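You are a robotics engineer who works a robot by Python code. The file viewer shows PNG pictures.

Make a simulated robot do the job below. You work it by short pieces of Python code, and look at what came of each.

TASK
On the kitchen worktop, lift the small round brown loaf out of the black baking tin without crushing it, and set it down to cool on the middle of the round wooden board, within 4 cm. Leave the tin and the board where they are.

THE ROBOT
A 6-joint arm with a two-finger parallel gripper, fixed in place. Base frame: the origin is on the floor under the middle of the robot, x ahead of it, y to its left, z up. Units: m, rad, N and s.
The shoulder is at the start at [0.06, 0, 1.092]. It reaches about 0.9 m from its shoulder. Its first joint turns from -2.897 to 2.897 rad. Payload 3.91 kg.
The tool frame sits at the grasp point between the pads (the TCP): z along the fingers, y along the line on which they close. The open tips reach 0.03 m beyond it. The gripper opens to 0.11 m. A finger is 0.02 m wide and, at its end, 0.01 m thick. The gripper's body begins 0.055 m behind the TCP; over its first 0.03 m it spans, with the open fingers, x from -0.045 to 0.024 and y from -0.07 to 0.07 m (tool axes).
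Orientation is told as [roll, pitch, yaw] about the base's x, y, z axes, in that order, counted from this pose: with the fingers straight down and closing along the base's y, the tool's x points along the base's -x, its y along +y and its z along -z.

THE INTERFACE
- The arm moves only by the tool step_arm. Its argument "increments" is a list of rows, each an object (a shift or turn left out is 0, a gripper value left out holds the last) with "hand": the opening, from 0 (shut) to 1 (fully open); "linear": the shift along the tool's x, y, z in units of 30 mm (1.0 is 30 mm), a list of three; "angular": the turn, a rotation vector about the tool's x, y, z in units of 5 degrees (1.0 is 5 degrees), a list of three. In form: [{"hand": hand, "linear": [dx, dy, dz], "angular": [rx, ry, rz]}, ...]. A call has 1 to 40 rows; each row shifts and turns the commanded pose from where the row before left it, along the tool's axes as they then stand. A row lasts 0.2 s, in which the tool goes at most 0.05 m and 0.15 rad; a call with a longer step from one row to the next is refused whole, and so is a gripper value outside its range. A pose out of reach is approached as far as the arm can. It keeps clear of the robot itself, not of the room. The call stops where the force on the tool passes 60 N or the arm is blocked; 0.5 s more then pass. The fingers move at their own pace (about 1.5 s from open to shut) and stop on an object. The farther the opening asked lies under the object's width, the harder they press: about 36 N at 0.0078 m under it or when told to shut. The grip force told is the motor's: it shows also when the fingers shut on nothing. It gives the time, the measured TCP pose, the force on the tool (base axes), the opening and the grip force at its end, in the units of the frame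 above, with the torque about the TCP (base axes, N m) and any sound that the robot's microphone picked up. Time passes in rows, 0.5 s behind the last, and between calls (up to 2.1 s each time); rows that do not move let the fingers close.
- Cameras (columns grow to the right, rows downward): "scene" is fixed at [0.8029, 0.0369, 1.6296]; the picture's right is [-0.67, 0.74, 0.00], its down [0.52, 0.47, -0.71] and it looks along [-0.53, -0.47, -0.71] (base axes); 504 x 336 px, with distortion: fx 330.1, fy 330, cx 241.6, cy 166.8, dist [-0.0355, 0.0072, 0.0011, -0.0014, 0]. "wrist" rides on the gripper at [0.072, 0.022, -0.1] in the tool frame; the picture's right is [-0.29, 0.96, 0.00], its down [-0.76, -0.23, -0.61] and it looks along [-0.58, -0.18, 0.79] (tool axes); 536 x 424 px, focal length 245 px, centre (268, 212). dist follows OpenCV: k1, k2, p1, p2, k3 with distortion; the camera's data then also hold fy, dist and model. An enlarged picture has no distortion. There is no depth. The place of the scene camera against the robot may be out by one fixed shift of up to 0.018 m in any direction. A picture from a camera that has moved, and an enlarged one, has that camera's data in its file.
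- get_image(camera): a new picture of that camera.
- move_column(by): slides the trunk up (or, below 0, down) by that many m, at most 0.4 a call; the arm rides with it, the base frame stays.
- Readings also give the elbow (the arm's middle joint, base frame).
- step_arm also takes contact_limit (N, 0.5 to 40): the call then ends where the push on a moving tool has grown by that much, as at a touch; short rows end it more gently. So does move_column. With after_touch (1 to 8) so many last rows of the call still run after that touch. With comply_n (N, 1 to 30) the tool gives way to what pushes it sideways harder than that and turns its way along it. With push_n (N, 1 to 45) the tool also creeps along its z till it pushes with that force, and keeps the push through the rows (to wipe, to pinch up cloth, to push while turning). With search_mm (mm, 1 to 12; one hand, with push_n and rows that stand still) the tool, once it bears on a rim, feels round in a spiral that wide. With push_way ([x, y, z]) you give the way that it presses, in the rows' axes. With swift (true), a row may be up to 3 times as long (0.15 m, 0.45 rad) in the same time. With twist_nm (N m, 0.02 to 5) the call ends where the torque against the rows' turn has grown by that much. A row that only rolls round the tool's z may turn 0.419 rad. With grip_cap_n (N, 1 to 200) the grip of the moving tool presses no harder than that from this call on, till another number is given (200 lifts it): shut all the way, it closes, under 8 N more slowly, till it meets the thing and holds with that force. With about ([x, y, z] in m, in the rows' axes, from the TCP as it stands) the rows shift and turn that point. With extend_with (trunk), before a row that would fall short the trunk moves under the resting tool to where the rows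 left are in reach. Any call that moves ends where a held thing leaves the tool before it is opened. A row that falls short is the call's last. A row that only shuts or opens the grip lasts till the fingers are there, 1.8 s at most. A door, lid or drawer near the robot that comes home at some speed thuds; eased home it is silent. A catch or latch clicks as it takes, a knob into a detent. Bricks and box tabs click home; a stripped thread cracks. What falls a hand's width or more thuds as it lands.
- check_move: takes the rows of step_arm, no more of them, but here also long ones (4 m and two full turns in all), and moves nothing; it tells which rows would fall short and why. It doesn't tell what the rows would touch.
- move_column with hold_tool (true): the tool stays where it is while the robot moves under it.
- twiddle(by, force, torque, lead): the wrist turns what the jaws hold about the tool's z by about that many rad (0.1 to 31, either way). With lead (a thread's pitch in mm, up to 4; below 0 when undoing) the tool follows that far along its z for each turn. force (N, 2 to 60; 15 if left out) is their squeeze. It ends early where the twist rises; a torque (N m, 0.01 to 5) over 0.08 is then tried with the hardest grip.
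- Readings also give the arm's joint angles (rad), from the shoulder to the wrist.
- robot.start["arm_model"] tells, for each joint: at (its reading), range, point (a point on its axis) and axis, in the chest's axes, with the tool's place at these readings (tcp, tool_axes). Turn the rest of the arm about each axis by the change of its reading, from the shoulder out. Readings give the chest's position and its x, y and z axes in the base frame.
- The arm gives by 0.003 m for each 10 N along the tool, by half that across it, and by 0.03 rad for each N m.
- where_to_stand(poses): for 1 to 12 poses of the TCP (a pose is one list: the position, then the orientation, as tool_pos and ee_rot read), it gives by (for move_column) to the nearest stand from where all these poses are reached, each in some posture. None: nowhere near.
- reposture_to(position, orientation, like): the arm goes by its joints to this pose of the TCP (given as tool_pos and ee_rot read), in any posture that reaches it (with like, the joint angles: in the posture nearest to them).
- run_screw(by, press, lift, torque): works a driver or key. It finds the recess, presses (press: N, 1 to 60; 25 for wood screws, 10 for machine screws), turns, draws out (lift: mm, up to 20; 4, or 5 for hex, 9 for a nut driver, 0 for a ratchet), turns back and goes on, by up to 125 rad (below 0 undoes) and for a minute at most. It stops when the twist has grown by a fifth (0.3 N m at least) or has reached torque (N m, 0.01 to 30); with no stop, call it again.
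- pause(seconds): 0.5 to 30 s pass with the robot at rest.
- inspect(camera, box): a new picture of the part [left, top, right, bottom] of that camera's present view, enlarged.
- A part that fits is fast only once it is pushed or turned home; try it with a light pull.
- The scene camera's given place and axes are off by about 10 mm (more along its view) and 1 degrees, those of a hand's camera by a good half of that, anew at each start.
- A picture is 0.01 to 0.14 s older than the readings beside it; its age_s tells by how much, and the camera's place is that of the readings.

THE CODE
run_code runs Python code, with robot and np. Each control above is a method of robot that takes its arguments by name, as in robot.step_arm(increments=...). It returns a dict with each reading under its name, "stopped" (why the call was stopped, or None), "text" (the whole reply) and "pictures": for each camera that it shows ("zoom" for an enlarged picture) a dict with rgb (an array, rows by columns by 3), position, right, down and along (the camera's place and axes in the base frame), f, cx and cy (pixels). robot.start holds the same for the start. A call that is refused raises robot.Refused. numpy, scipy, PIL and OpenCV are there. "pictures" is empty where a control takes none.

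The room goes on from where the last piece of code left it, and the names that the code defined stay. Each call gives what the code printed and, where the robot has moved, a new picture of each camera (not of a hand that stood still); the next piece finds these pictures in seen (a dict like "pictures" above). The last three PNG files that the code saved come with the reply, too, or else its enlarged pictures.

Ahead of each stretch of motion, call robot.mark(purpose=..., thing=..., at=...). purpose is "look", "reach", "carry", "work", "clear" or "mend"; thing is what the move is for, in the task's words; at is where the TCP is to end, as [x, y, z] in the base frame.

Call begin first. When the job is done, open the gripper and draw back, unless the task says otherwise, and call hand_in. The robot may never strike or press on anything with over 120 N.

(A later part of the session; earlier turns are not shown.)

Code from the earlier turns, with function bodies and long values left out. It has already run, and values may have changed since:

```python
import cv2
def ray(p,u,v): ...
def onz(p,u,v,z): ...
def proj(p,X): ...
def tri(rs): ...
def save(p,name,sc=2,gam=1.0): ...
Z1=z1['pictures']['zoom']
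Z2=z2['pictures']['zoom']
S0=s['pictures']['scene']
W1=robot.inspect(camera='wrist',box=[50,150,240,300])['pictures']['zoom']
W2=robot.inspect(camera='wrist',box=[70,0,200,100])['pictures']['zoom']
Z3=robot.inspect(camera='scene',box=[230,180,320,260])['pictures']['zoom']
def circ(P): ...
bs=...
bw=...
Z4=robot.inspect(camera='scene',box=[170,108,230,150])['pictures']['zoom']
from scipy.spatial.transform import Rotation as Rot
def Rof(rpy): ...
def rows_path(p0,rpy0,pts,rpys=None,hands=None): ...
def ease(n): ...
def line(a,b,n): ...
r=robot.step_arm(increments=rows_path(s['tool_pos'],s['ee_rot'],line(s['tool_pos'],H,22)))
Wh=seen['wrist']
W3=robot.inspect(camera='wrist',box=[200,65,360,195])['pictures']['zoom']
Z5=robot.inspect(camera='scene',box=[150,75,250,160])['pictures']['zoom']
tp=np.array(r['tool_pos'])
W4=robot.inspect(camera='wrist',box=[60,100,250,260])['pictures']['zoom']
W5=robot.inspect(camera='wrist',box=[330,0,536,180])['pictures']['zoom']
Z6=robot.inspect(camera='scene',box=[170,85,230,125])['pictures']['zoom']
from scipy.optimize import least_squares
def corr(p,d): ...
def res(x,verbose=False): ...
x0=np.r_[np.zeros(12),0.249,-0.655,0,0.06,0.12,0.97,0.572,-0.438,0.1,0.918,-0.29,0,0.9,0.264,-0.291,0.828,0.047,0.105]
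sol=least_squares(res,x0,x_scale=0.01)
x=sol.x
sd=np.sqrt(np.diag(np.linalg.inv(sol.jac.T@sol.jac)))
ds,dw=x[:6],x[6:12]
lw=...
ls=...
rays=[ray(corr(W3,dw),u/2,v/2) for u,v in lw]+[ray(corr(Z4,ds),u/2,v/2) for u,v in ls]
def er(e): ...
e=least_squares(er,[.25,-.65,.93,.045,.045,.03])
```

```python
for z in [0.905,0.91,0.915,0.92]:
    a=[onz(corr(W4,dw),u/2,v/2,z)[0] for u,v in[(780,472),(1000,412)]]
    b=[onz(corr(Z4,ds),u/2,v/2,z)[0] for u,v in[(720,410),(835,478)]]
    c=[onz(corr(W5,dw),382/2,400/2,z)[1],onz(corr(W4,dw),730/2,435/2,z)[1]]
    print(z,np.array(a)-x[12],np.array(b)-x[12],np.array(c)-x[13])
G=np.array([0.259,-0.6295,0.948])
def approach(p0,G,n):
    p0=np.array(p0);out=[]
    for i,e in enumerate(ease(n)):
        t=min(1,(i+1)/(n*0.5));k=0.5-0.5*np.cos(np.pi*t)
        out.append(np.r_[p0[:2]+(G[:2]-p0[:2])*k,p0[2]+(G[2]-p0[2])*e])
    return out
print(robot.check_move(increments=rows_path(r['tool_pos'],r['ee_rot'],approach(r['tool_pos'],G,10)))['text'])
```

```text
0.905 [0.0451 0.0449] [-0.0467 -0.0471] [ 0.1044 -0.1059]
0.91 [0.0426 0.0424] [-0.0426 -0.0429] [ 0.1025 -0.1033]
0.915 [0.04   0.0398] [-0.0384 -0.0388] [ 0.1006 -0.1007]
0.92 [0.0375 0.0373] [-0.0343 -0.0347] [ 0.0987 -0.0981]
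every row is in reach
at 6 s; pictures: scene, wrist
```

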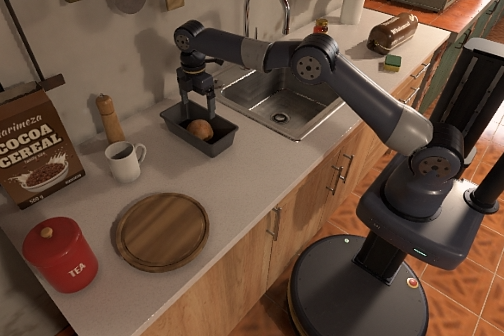

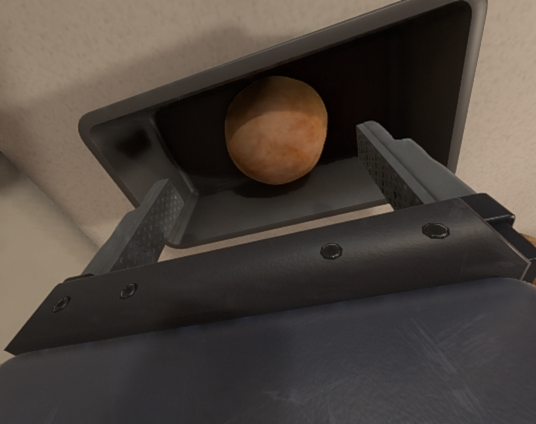

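```python
G=np.array([0.259,-0.6295,0.947])
robot.mark(purpose='reach',thing='small round brown loaf',at=G.tolist())
r=robot.step_arm(increments=rows_path(r['tool_pos'],r['ee_rot'],approach(r['tool_pos'],G,10)),contact_limit=6)
print(r['text'])
Z7=robot.inspect(camera='scene',box=[150,85,250,165])['pictures']['zoom']
save(Z7,'a.png',2,0.6)
```

```text
clock: 10.1
tool_pos: [0.2588, -0.6292, 0.9471]
ee_rot: [0.001, 0.0, 0.001]
contact_force: [0.9, -0.2, -0.1]
wrist_torque: [-0.01, -0.03, -0.02]
finger_gap: 0.1101
grip_force: 0.1
joint angles: [1.265, 1.23, 0.0, 0.518, 0.0, 1.393, -1.265]
elbow: [0.1604, -0.317, 1.2408]
joints allow a turn about the tool's z of: [4.189, -1.745]
trunk travel left (down, up): [-0.532, 0.058]
chest position: [0.0007, -0.0015, 1.0907]
chest axes: [[1.0, 0.0, -0.0002], [0.0, 1.0, 0.0012], [0.0002, -0.0012, 1.0]]
at 10 s; pictures: scene, wrist, a.png
```

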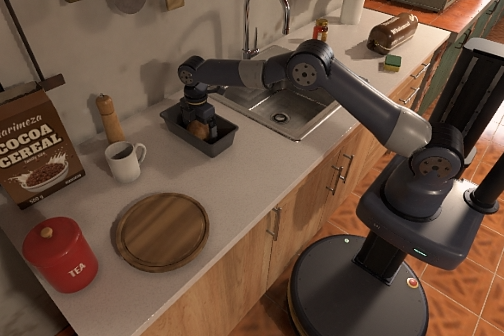

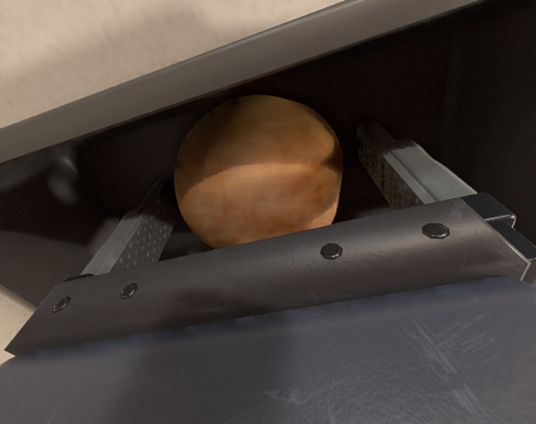

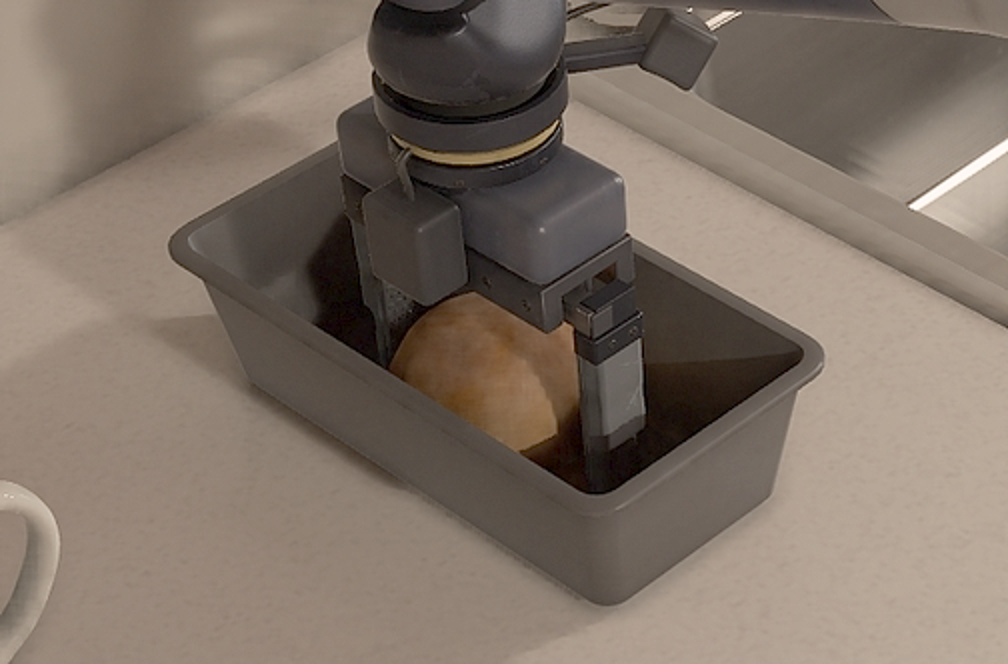

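```python
robot.mark(purpose='reach',thing='small round brown loaf',at=G.tolist())
r=robot.step_arm(increments=[{'hand':0},{},{},{}],grip_cap_n=4)
print(r['text'])
```

```text
clock: 14.1
tool_pos: [0.2578, -0.6291, 0.9462]
ee_rot: [0.001, 0.0, 0.001]
contact_force: [-0.1, 0.0, 0.1]
mean force: [0.03, 0.1, -0.01]
wrist_torque: [0.01, -0.03, -0.01]
finger_gap: 0.0623
grip_force: 2.5
joint angles: [1.265, 1.236, 0.0, 0.508, 0.0, 1.4, -1.265]
elbow: [0.1591, -0.3178, 1.2409]
joints allow a turn about the tool's z of: [4.189, -1.745]
trunk travel left (down, up): [-0.532, 0.058]
chest position: [0.0007, -0.0015, 1.0907]
chest axes: [[1.0, 0.0, -0.0002], [0.0, 1.0, 0.0012], [0.0002, -0.0012, 1.0]]
at 14 s; pictures: scene, wrist
```

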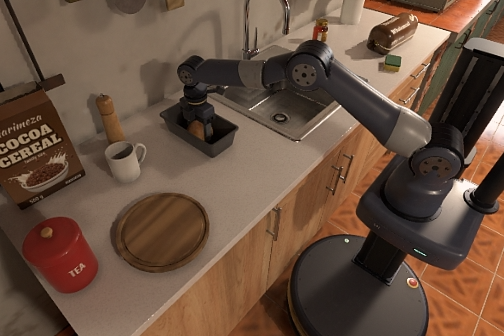

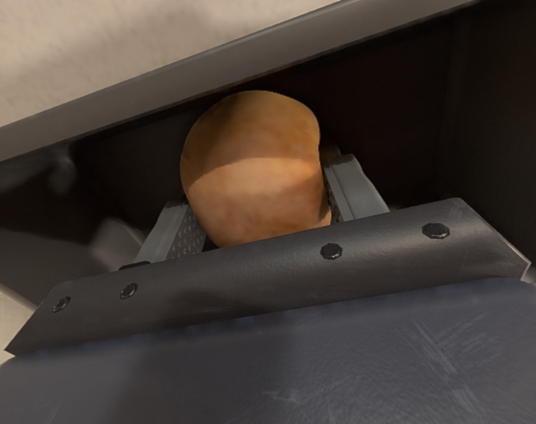

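```python
Wsq=seen['wrist']
robot.mark(purpose='mend',thing='small round brown loaf',at=G.tolist())
r=robot.step_arm(increments=[{'hand':0.075/0.11}])
print(r['text'])
W6=robot.inspect(camera='wrist',box=[130,70,410,280])['pictures']['zoom']
save(W6,'a.png',2,0.6)
```

```text
clock: 14.7
tool_pos: [0.258, -0.6289, 0.9462]
ee_rot: [0.003, 0.0, 0.0]
contact_force: [-0.9, 0.1, 0.9]
mean force: [-0.2, 0.0, -0.03]
wrist_torque: [-0.03, -0.01, 0.0]
finger_gap: 0.0755
grip_force: 0.7
joint angles: [1.265, 1.236, 0.0, 0.508, 0.0, 1.4, -1.265]
elbow: [0.1656, -0.3155, 1.2402]
joints allow a turn about the tool's z of: [4.189, -1.745]
trunk travel left (down, up): [-0.532, 0.058]
chest position: [0.0007, -0.0015, 1.0907]
chest axes: [[1.0, 0.0, -0.0002], [0.0, 1.0, 0.0012], [0.0002, -0.0012, 1.0]]
at 15 s; pictures: scene, wrist, a.png
```

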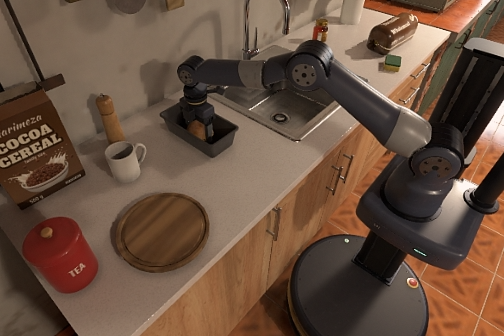

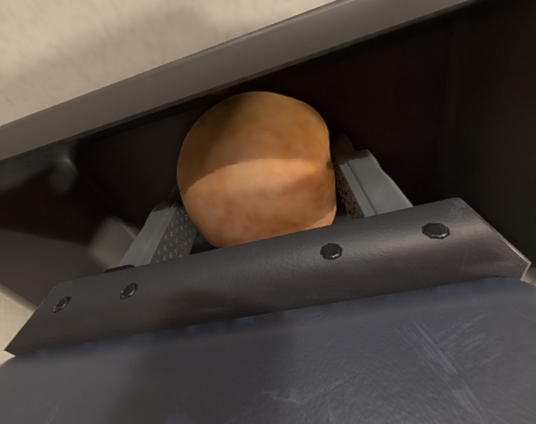

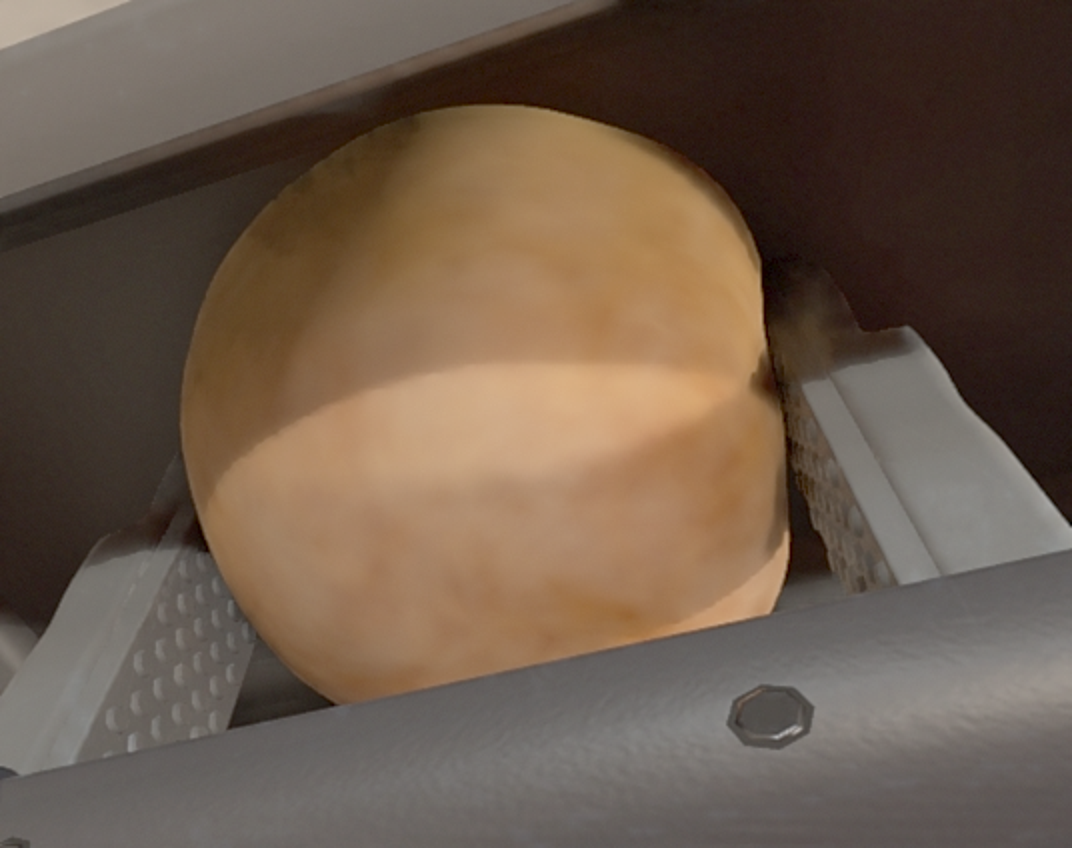

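```python
p=np.array(r['tool_pos']);L=np.array([0.2588,-0.629,0.972])
robot.mark(purpose='carry',thing='small round brown loaf',at=L.tolist())
r=robot.step_arm(increments=rows_path(p,[0,0,0],line(p,L,6)))
print(r['text'])
W7=robot.inspect(camera='wrist',box=[130,70,410,280])['pictures']['zoom']
save(W7,'a.png',2,0.6)
Z8=robot.inspect(camera='scene',box=[150,85,250,165])['pictures']['zoom']
save(Z8,'b.png',2,0.6)
```

```text
clock: 16.2
tool_pos: [0.2604, -0.6313, 0.9718]
ee_rot: [0.005, 0.002, 0.0]
contact_force: [-0.2, -0.6, -0.4]
wrist_torque: [0.02, -0.05, -0.01]
finger_gap: 0.0748
grip_force: 0.6
joint angles: [1.264, 1.215, 0.0, 0.476, 0.0, 1.454, -1.264]
elbow: [0.1598, -0.3157, 1.2466]
joints allow a turn about the tool's z of: [4.189, -1.745]
trunk travel left (down, up): [-0.532, 0.058]
chest position: [0.0008, -0.0015, 1.0907]
chest axes: [[1.0, 0.0, -0.0003], [0.0, 1.0, 0.0012], [0.0003, -0.0012, 1.0]]
at 16 s; pictures: scene, wrist, a.png, b.png
```

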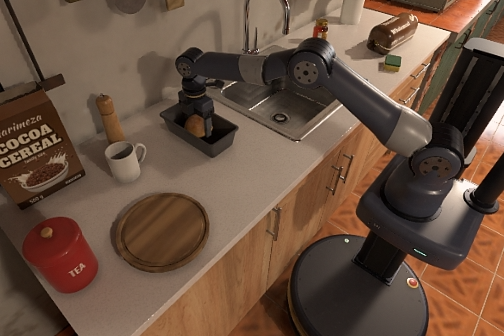

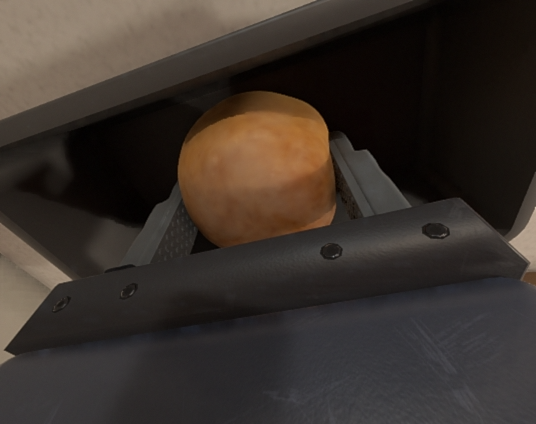

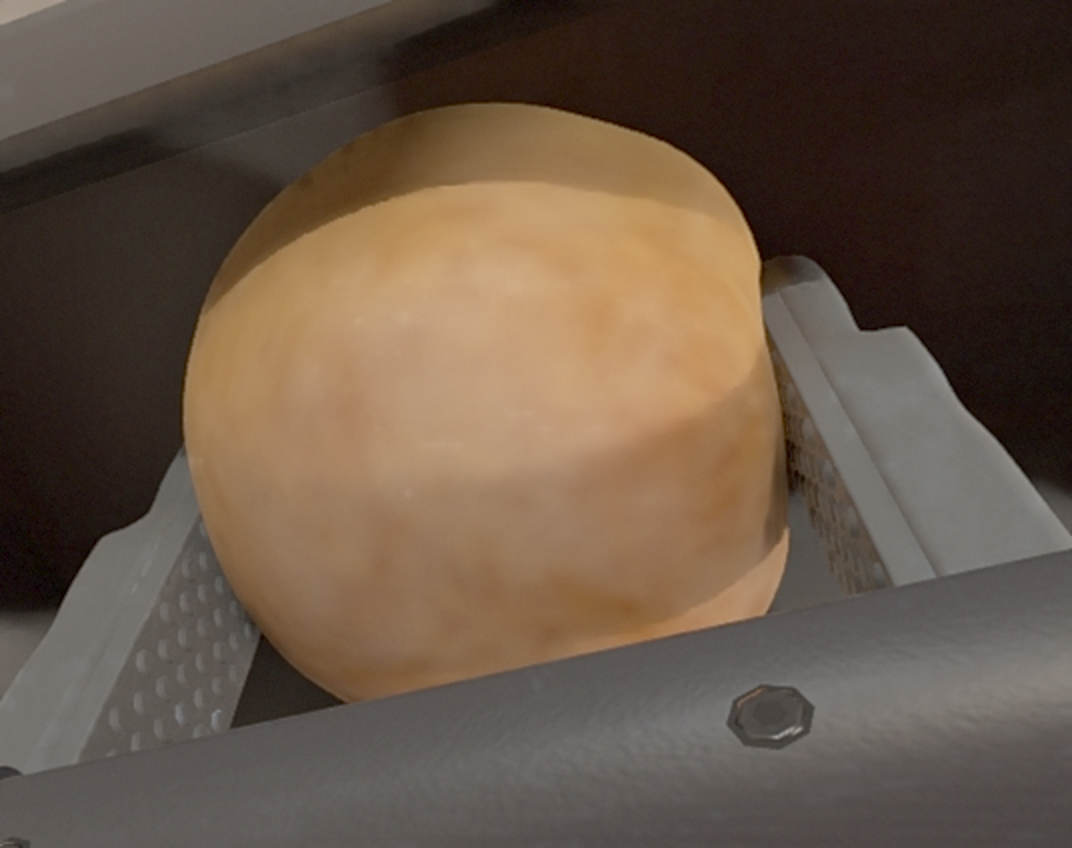

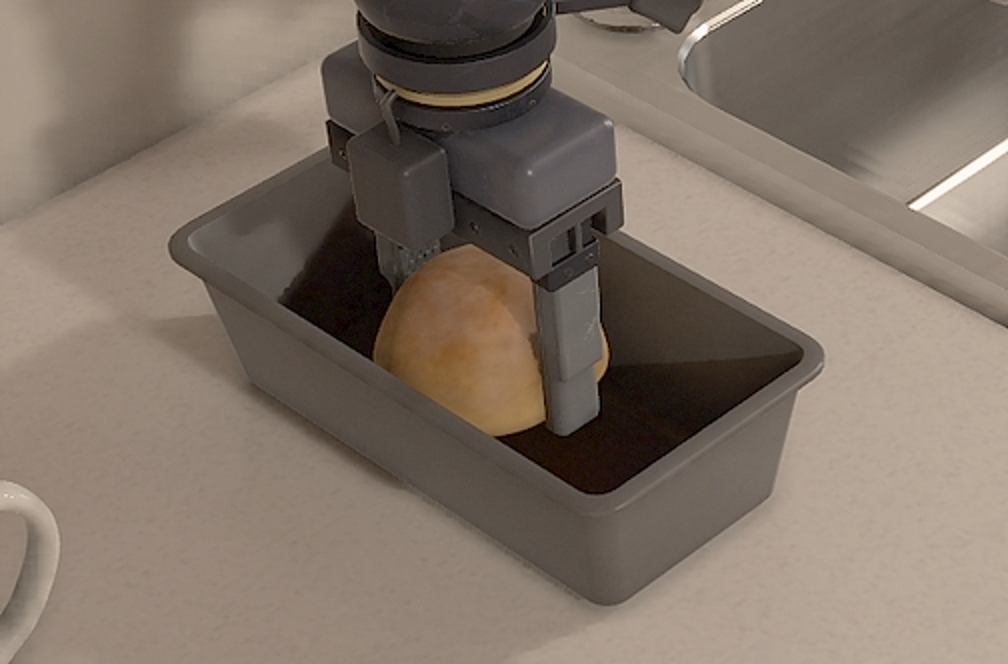

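```python
Sc=corr(S0,ds)
mug=[onz(Sc,146,152,0.97),onz(Sc,134,149,1.0),onz(Sc,138,176,0.907)]
p=np.array(r['tool_pos']);B=np.array([0.5753,-0.4235,0.992])
u=np.r_[(B-p)[:2],0];u/=np.linalg.norm(u)
def bez(P,n=60):
    P=np.array(P);t=np.linspace(0,1,n)[:,None]
    return (1-t)**3*P[0]+3*t*(1-t)**2*P[1]+3*t*t*(1-t)*P[2]+t**3*P[3]
a=np.array([0.2595,-0.629,1.018]);b=a+u*0.05+[0,0,0.027]
C=np.vstack([np.linspace(p,a,30),bez([a,a+[0,0,0.018],b-u*0.03,b])[1:],bez([b,b+u*0.17,B-u*0.04+[0,0,0.045],B])[1:]])
w=np.linalg.norm(np.diff(C,axis=0),axis=1);sl=np.r_[0,np.cumsum(w)]
pts=[np.array([np.interp(e*sl[-1],sl,C[:,k]) for k in range(3)]) for e in ease(28)]
clear=min(np.linalg.norm(C[:,:2]-m[:2],axis=1).min() for m in mug)
rows=rows_path(p,r['ee_rot'],pts)
chk=robot.check_move(increments=rows)['text']
print(mug,clear,chk)
if clear>0.085 and 'every row' in chk:
    robot.mark(purpose='carry',thing='small round brown loaf',at=B.tolist())
    r=robot.step_arm(increments=rows)
    print(r['text'])
    Z9=robot.inspect(camera='scene',box=[90,165,235,285])['pictures']['zoom']
    save(Z9,'a.png',2,0.7)
```

```text
[array([ 0.4571, -0.6406,  0.97  ]), array([ 0.4881, -0.6447,  1.    ]), array([ 0.5038, -0.6376,  0.907 ])] 0.11827299615786001 every row is in reach
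clock: 22.8
tool_pos: [0.5748, -0.4225, 0.9905]
ee_rot: [0.003, 0.002, 0.0]
contact_force: [0.2, 0.3, 0.2]
wrist_torque: [0.01, -0.01, 0.01]
finger_gap: 0.0748
grip_force: 1.2
joint angles: [0.688, 1.215, 0.0, 0.415, 0.002, 1.513, -0.688]
elbow: [0.3137, -0.2107, 1.2444]
joints allow a turn about the tool's z of: [3.665, -2.269]
trunk travel left (down, up): [-0.532, 0.058]
chest position: [0.0019, -0.0007, 1.0918]
chest axes: [[1.0, 0.0, -0.001], [0.0, 1.0, 0.0006], [0.001, -0.0006, 1.0]]
at 23 s; pictures: scene, wrist, a.png
```

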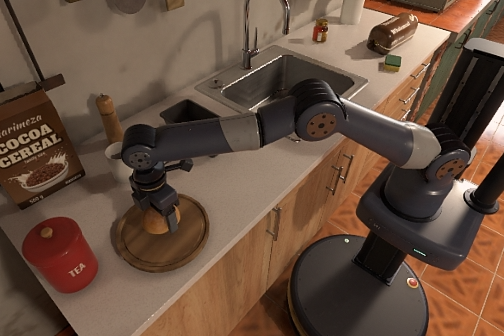

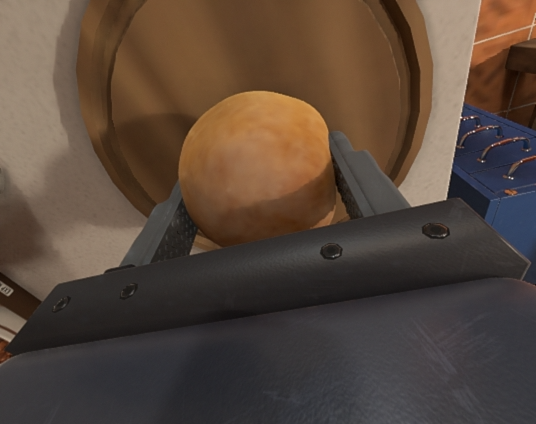

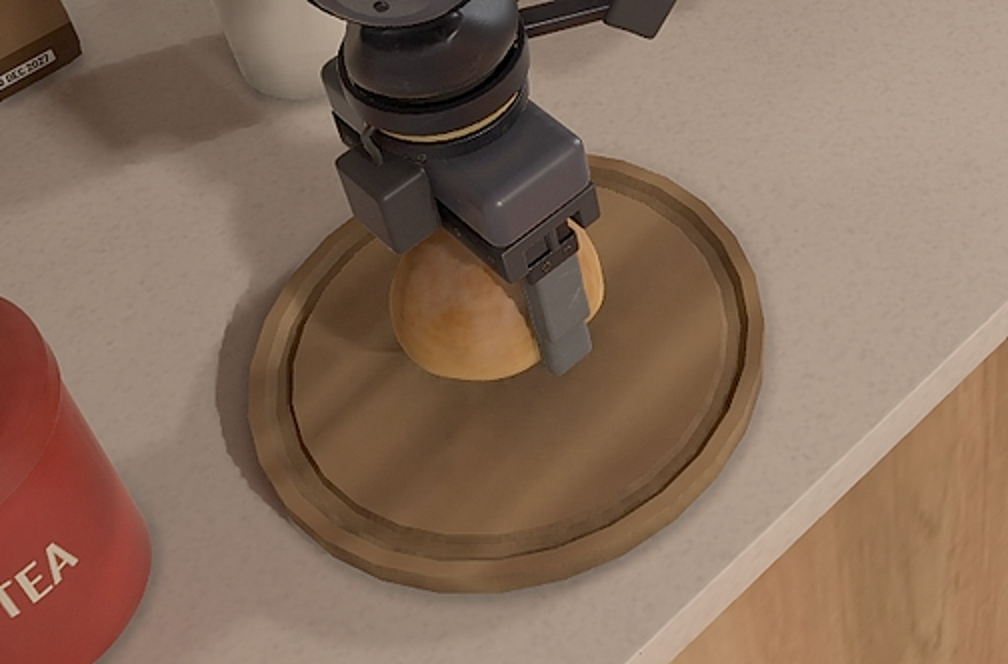

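```python
Wb=seen['wrist'];save(Wb,'a.png',2,0.6)
bw2=[(146,2),(125,30),(112,70),(111,110),(121,155),(138,185),(152,200),(366,5),(388,42),(399,80),(400,120),(390,160)]
for z in [0.915,0.92,0.925,0.93,0.935]:
    print(z,circ([onz(corr(Z2,ds),u,v,z) for u,v in bs]),circ([onz(corr(Wb,dw),u,v,z) for u,v in bw2]))
for z in [0.9,0.907,0.914]:
    print(z,onz(corr(Wb,dw),477,5,z),onz(corr(Wb,dw),446,195,z),onz(corr(Z3,ds),0,318,z))
```

```text
0.915 (array([ 0.5709, -0.4322]), np.float64(0.0994), np.float64(0.0008)) (array([ 0.5803, -0.4293]), np.float64(0.1035), np.float64(0.0004))
0.92 (array([ 0.5725, -0.4289]), np.float64(0.0987), np.float64(0.0008)) (array([ 0.5783, -0.4285]), np.float64(0.1006), np.float64(0.0004))
0.925 (array([ 0.5742, -0.4256]), np.float64(0.098), np.float64(0.0008)) (array([ 0.5764, -0.4276]), np.float64(0.0976), np.float64(0.0004))
0.93 (array([ 0.5758, -0.4222]), np.float64(0.0973), np.float64(0.0008)) (array([ 0.5744, -0.4268]), np.float64(0.0947), np.float64(0.0004))
0.935 (array([ 0.5775, -0.4189]), np.float64(0.0966), np.float64(0.0008)) (array([ 0.5724, -0.426 ]), np.float64(0.0917), np.float64(0.0004))
0.9 [ 0.5373 -0.2778  0.9   ] [ 0.6788 -0.2769  0.9   ] [ 0.5385 -0.2828  0.9   ]
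0.907 [ 0.5364 -0.2823  0.907 ] [ 0.6727 -0.2815  0.907 ] [ 0.5411 -0.2797  0.907 ]
0.914 [ 0.5354 -0.2869  0.914 ] [ 0.6665 -0.286   0.914 ] [ 0.5436 -0.2766  0.914 ]
at 23 s; pictures: a.png
```

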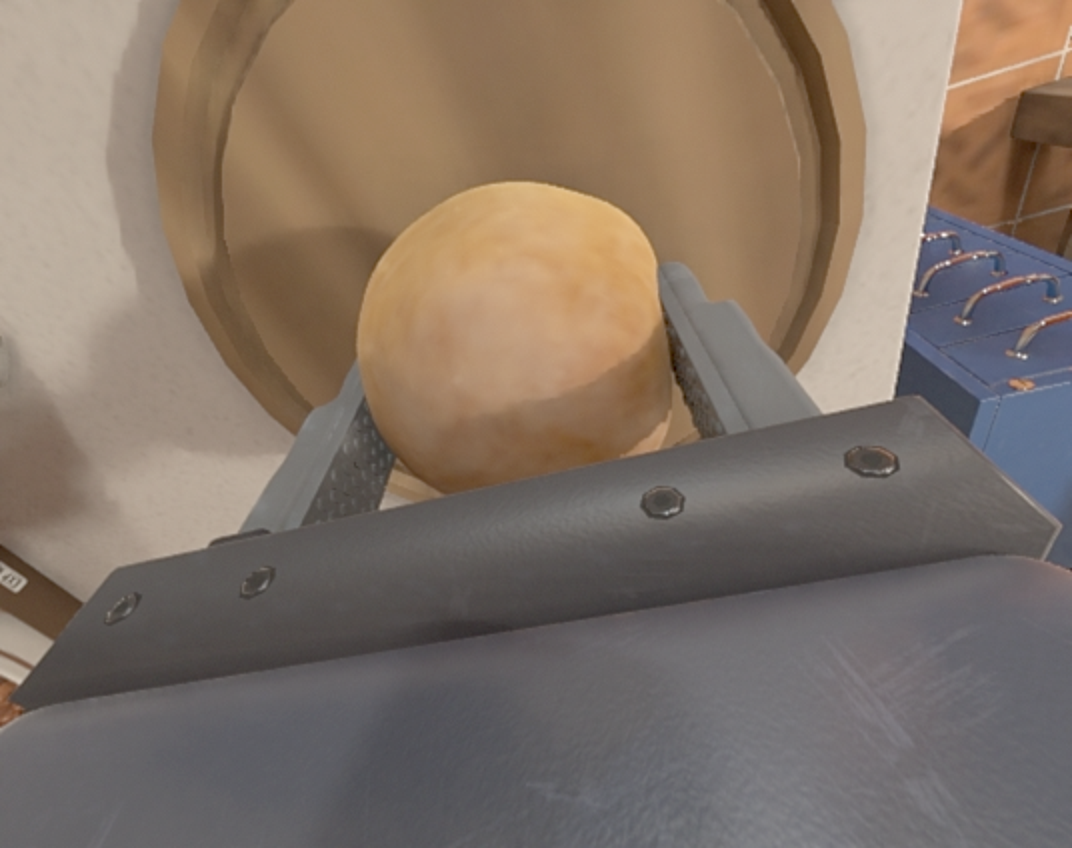

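```python
p=np.array(r['tool_pos']);D=np.array([0.575,-0.4265,0.9603])
robot.mark(purpose='carry',thing='small round brown loaf',at=D.tolist())
r=robot.step_arm(increments=rows_path(p,r['ee_rot'],line(p,D,7)),contact_limit=4)
print(r['text'])
Z10=robot.inspect(camera='scene',box=[120,195,205,260])['pictures']['zoom']
save(Z10,'a.png',2,0.7)
W8=robot.inspect(camera='wrist',box=[130,70,410,280])['pictures']['zoom']
save(W8,'b.png',2,0.6)
```

```text
clock: 24.9
tool_pos: [0.5755, -0.4253, 0.9598]
ee_rot: [0.003, 0.002, 0.0]
contact_force: [-0.2, -0.2, 0.1]
wrist_torque: [0.03, 0.01, -0.03]
finger_gap: 0.0748
grip_force: 1.7
joint angles: [0.693, 1.255, 0.0, 0.426, 0.002, 1.464, -0.693]
elbow: [0.3189, -0.2156, 1.232]
joints allow a turn about the tool's z of: [3.665, -2.269]
trunk travel left (down, up): [-0.532, 0.058]
chest position: [0.0019, -0.0007, 1.0918]
chest axes: [[1.0, 0.0, -0.001], [0.0, 1.0, 0.0007], [0.001, -0.0007, 1.0]]
at 25 s; pictures: scene, wrist, a.png, b.png
```

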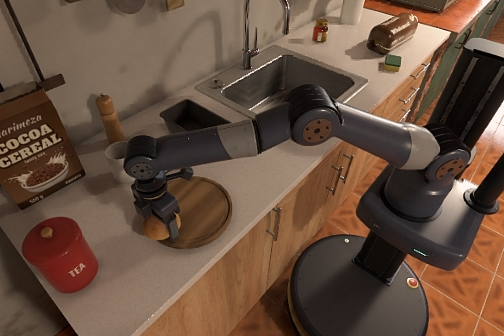

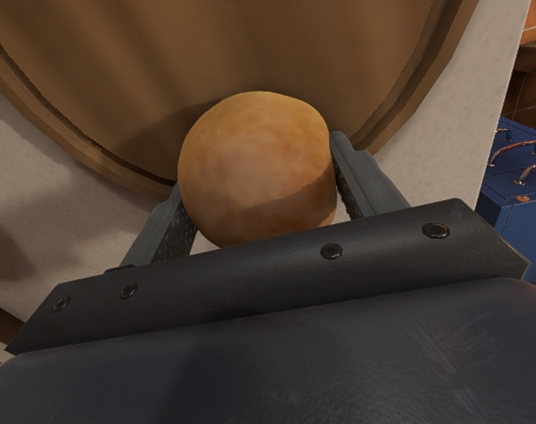

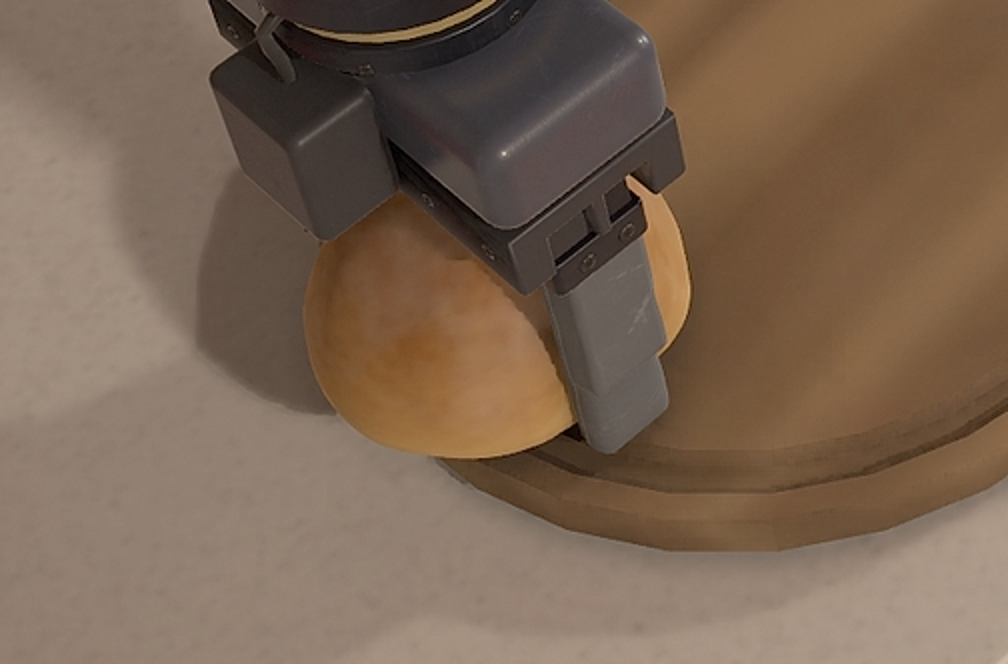

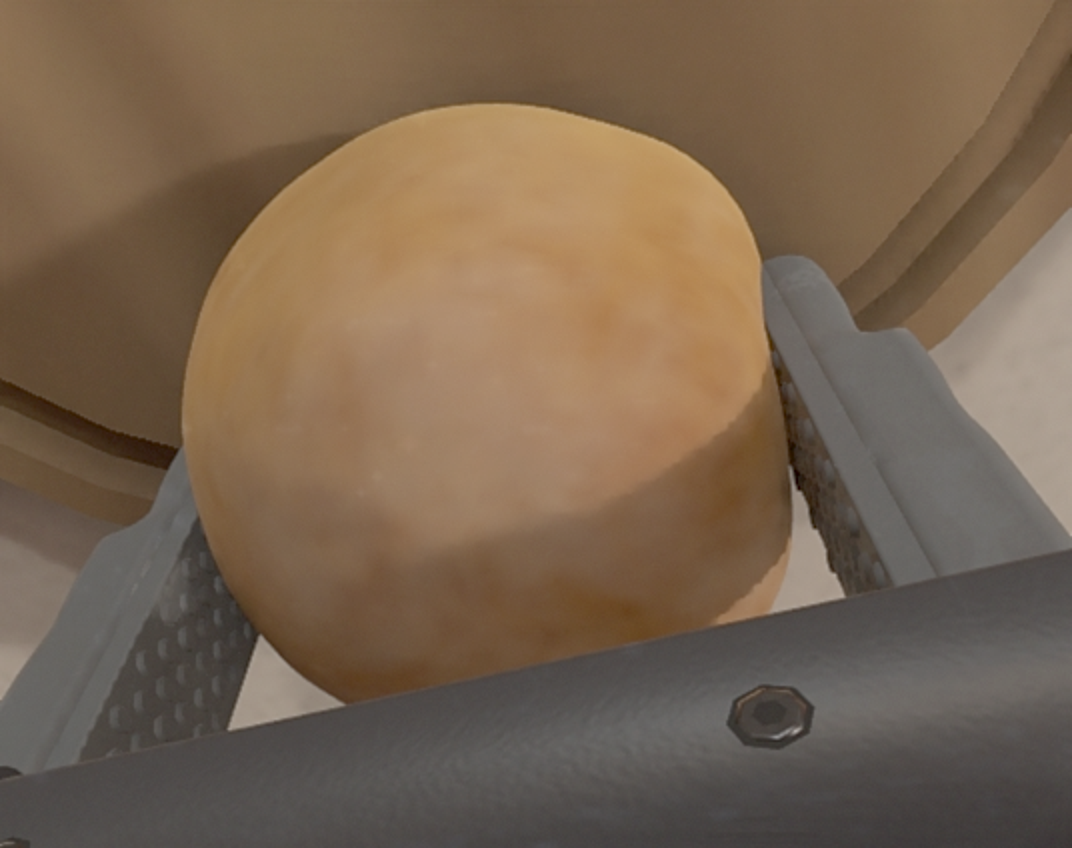

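```python
Sa=seen['scene'];Wa=seen['wrist']
Z11=robot.inspect(camera='scene',box=[120,165,250,265])['pictures']['zoom']
g=robot.get_image(camera='wrist');Wc=g['pictures']['wrist'];print(g['text'])
Sd=robot.get_image(camera='scene')['pictures']['scene']
save(Z11,'a.png',2,0.7);save(Wc,'b.png',2,0.7);save(Sd,'c.png',2.5,0.8)
print(np.abs(cv2.GaussianBlur(Wa['rgb'],(5,5),0).astype(int)-cv2.GaussianBlur(Wc['rgb'],(5,5),0)).max())
```

```text
taken
15
at 25 s; pictures: a.png, b.png, c.png
```

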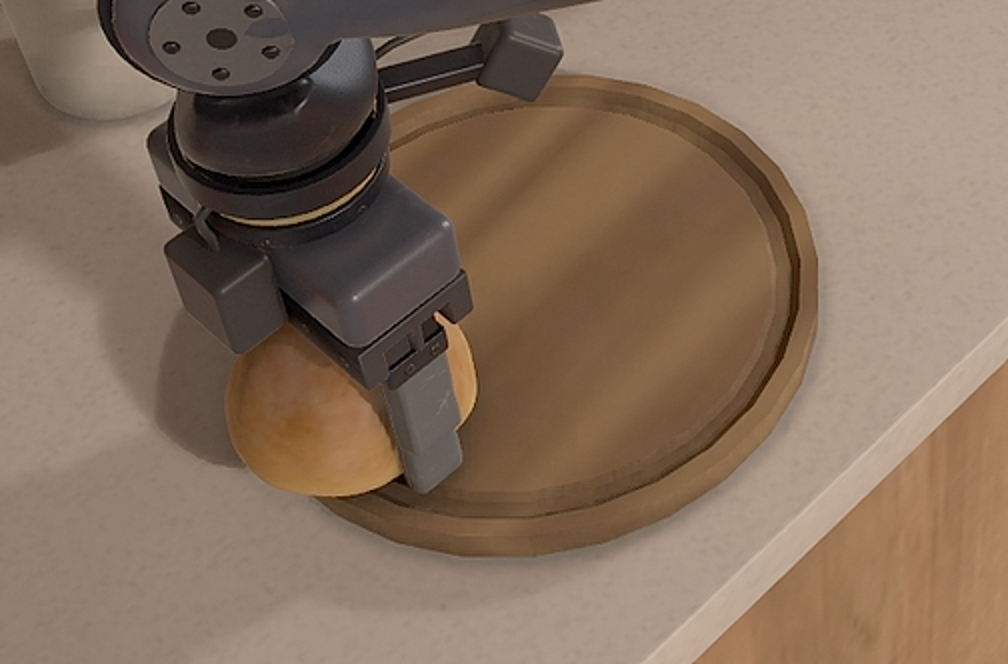

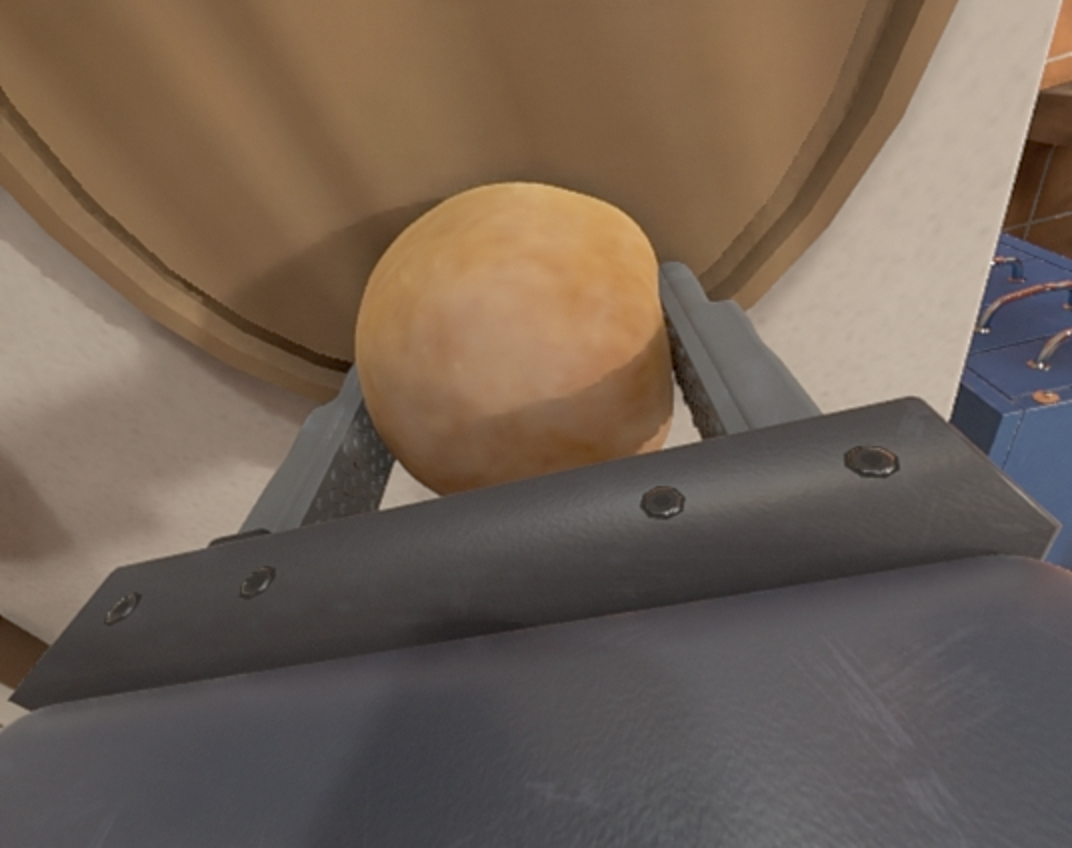

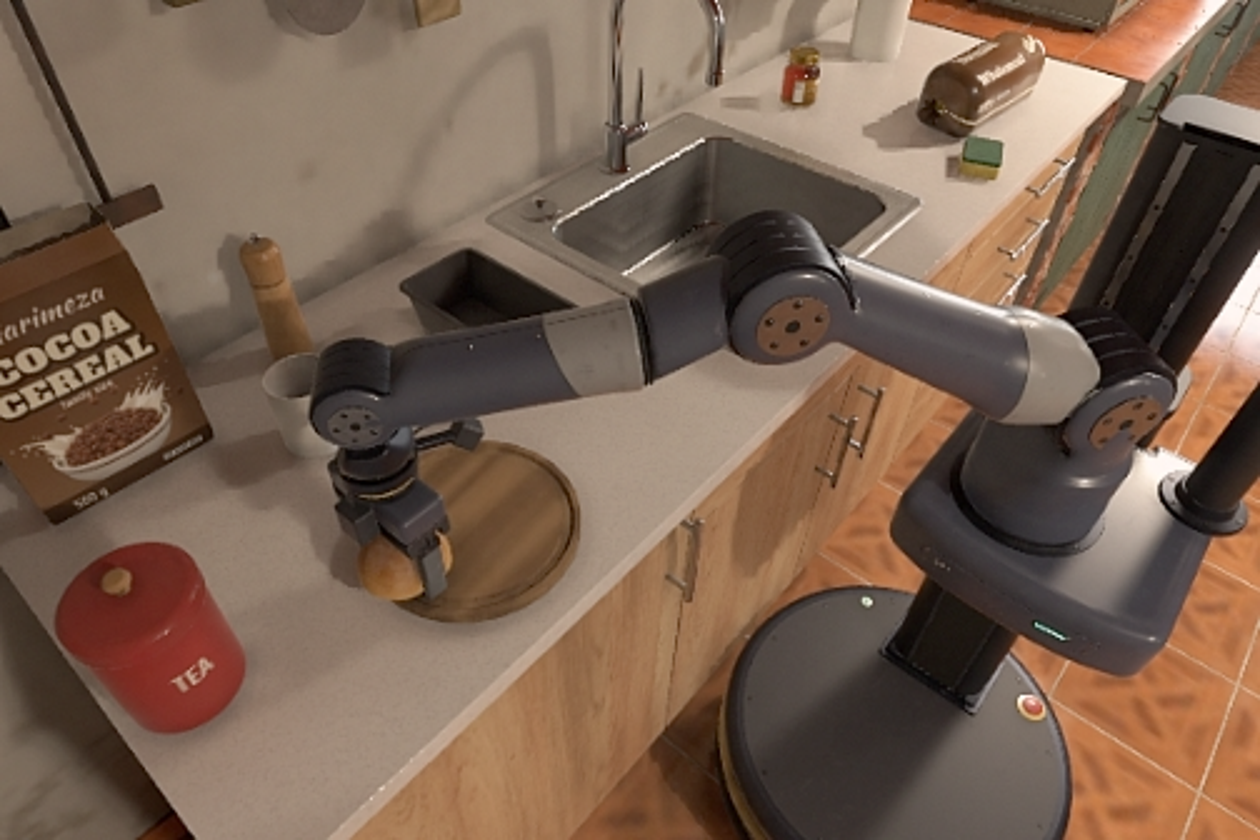

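```python
b3=[(400,146),(460,119),(540,107),(620,114),(690,146),(745,195),(773,260),(765,330),(730,395),(665,450),(590,483),(500,493),(445,489)]
b4=[(2,90),(50,150),(100,208),(160,262),(225,308),(290,343),(345,362),(712,272),(755,222),(800,150),(840,72),(865,4)]
c1=circ([onz(corr(Z11,ds),u/2,v/2,0.9245) for u,v in b3]);c2=circ([onz(corr(Wc,dw),u/2,v/2,0.9245) for u,v in b4])
print(c1,c2)
if np.linalg.norm(c1[0]-c2[0])<0.012:
    cB=(c1[0]+c2[0])/2
    p=np.array(r['tool_pos']);B=np.r_[cB,0.974]
    C=bez([p,p+[0,0,0.035],B+[0.015,0,0.02],B])
    w=np.linalg.norm(np.diff(C,axis=0),axis=1);sl=np.r_[0,np.cumsum(w)]
    pts=[np.array([np.interp(e*sl[-1],sl,C[:,k]) for k in range(3)]) for e in ease(12)]
    robot.mark(purpose='mend',thing='small round brown loaf',at=B.tolist())
    r=robot.step_arm(increments=rows_path(p,r['ee_rot'],pts))
    print(r['text'])
```

```text
(array([ 0.4914, -0.4239]), np.float64(0.0973), np.float64(0.0007)) (array([ 0.4925, -0.4245]), np.float64(0.0974), np.float64(0.0005))
clock: 27.6
tool_pos: [0.4905, -0.4258, 0.9755]
ee_rot: [0.003, 0.002, 0.0]
contact_force: [-0.5, 0.8, -0.5]
wrist_torque: [-0.03, 0.01, 0.0]
finger_gap: 0.0748
grip_force: 0.7
joint angles: [0.78, 1.011, 0.0, 0.862, 0.002, 1.271, -0.78]
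elbow: [0.2691, -0.2017, 1.3111]
joints allow a turn about the tool's z of: [3.665, -2.094]
trunk travel left (down, up): [-0.532, 0.058]
chest position: [0.0017, -0.0007, 1.0918]
chest axes: [[1.0, 0.0, -0.0008], [0.0, 1.0, 0.0007], [0.0008, -0.0007, 1.0]]
at 28 s; pictures: scene, wrist
```

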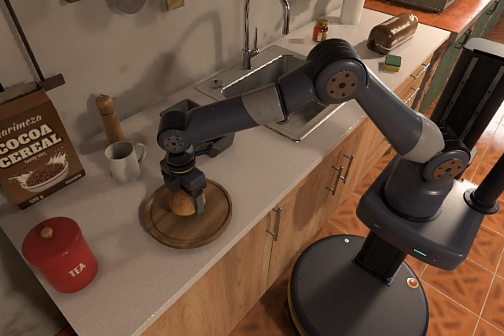

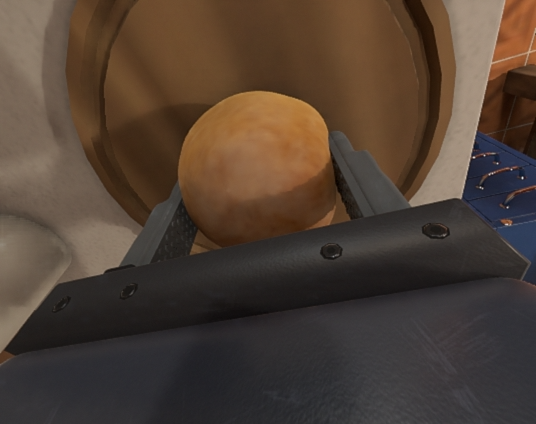

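```python
p=np.array(r['tool_pos']);D=np.r_[cB,0.9603]
robot.mark(purpose='carry',thing='small round brown loaf',at=D.tolist())
r=robot.step_arm(increments=rows_path(p,r['ee_rot'],line(p,D,5)),contact_limit=4)
print(r['text'])
Z12=robot.inspect(camera='scene',box=[135,165,245,255])['pictures']['zoom']
save(Z12,'a.png',2,0.7)
```

```text
clock: 28.9
tool_pos: [0.492, -0.4232, 0.9599]
ee_rot: [0.003, 0.002, 0.0]
contact_force: [-0.3, -0.7, 0.5]
wrist_torque: [0.01, 0.01, -0.04]
finger_gap: 0.0748
grip_force: 0.8
joint angles: [0.777, 1.03, 0.0, 0.876, 0.002, 1.239, -0.777]
elbow: [0.2713, -0.2086, 1.3059]
joints allow a turn about the tool's z of: [3.665, -2.094]
trunk travel left (down, up): [-0.532, 0.058]
chest position: [0.0017, -0.0007, 1.0919]
chest axes: [[1.0, 0.0, -0.0008], [0.0, 1.0, 0.0006], [0.0008, -0.0006, 1.0]]
at 29 s; pictures: scene, wrist, a.png
```

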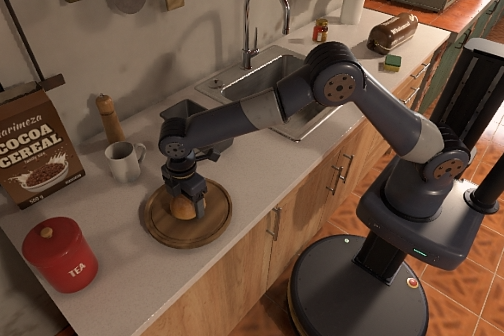

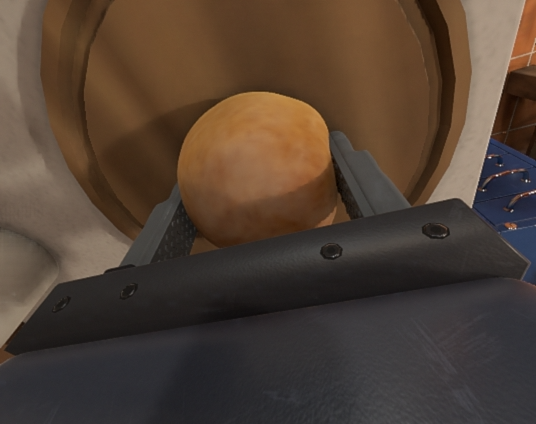

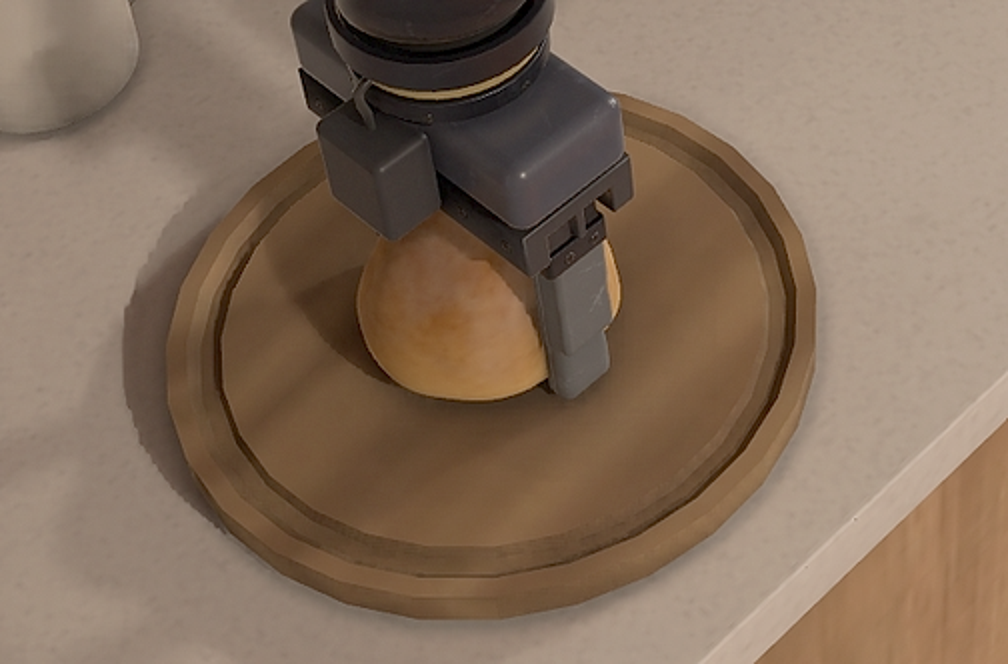

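```python
p=np.array(r['tool_pos']);E=np.array([0.445,-0.39,1.13])
robot.mark(purpose='clear',thing='small round brown loaf',at=E.tolist())
r=robot.step_arm(increments=[{'hand':1}])
print(r['finger_gap'],r['stopped'])
if r['finger_gap']>0.103:
    C=np.vstack([np.linspace(p,p+[0,0,0.06],20),bez([p+[0,0,0.06],p+[0,0,0.11],E+[0.03,-0.02,-0.03],E])[1:]])
    w=np.linalg.norm(np.diff(C,axis=0),axis=1);sl=np.r_[0,np.cumsum(w)]
    pts=[np.array([np.interp(e*sl[-1],sl,C[:,k]) for k in range(3)]) for e in ease(11)]
    r=robot.step_arm(increments=rows_path(p,r['ee_rot'],pts))
    print(r['text'])
Z13=robot.inspect(camera='scene',box=[135,165,245,255])['pictures']['zoom']
save(Z13,'a.png',2,0.7)
```

```text
0.1099 None
clock: 32.7
tool_pos: [0.4447, -0.3891, 1.1309]
ee_rot: [0.005, 0.002, 0.0]
contact_force: [-0.2, 0.1, -1.4]
wrist_torque: [-0.05, -0.01, -0.03]
finger_gap: 0.1099
grip_force: 0.1
joint angles: [0.791, 0.709, 0.0, 0.927, 0.002, 1.51, -0.791]
elbow: [0.2114, -0.1541, 1.3903]
joints allow a turn about the tool's z of: [3.665, -2.094]
trunk travel left (down, up): [-0.532, 0.058]
chest position: [0.0015, -0.0006, 1.0918]
chest axes: [[1.0, 0.0, -0.0006], [0.0, 1.0, 0.0005], [0.0006, -0.0005, 1.0]]
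at 33 s; pictures: scene, wrist, a.png
```

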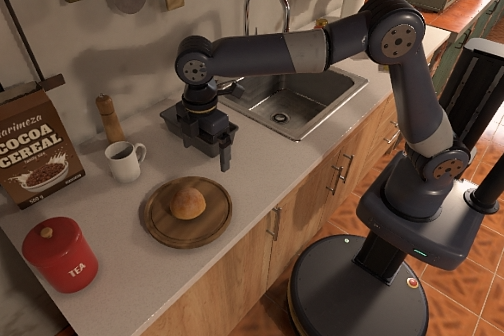

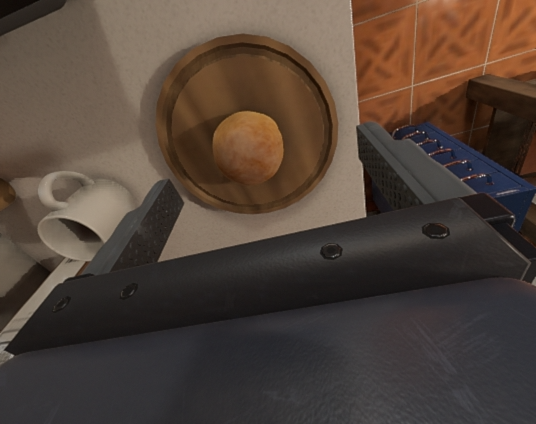

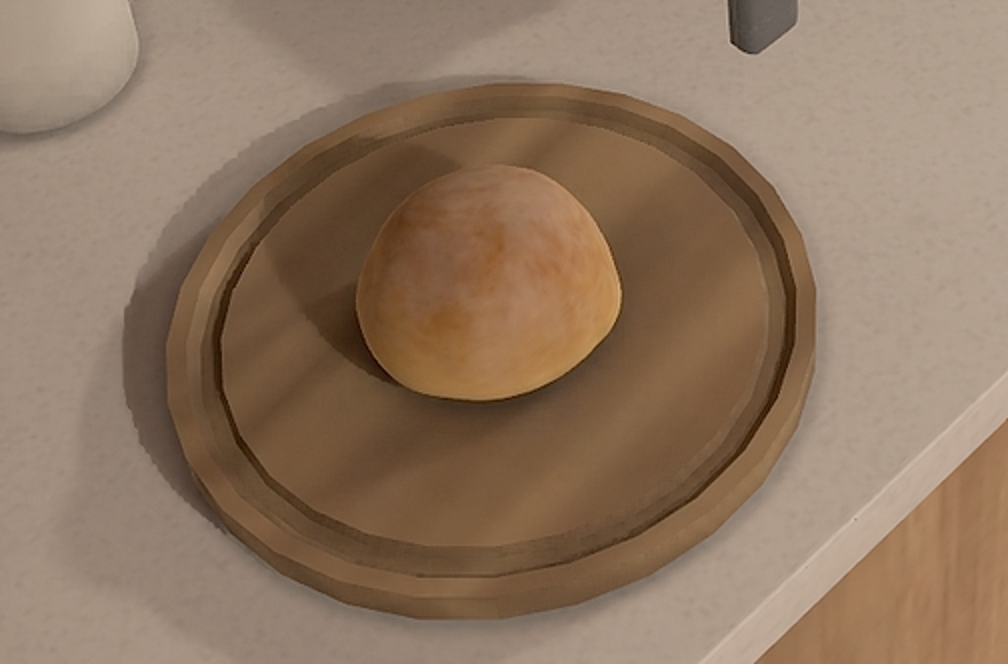

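```python
W9=robot.inspect(camera='wrist',box=[190,100,305,195])['pictures']['zoom']
save(W9,'a.png',2,0.6)
Z14=robot.inspect(camera='scene',box=[135,165,245,255])['pictures']['zoom']
save(Z14,'b.png',2,0.7)
b5=[(221,350),(240,270),(300,190),(400,138),(530,117),(650,140),(735,215),(766,300),(745,400),(660,490),(570,534),(460,546),(340,520),(250,450)]
print(circ([onz(corr(Z13,ds),u/2,v/2,0.9245) for u,v in b5]),onz(corr(Z13,ds),489/2,287/2,0.945))
```

```text
(array([ 0.4901, -0.4248]), np.float64(0.0976), np.float64(0.0009)) [ 0.4928 -0.4221  0.945 ]
at 33 s; pictures: a.png, b.png
```

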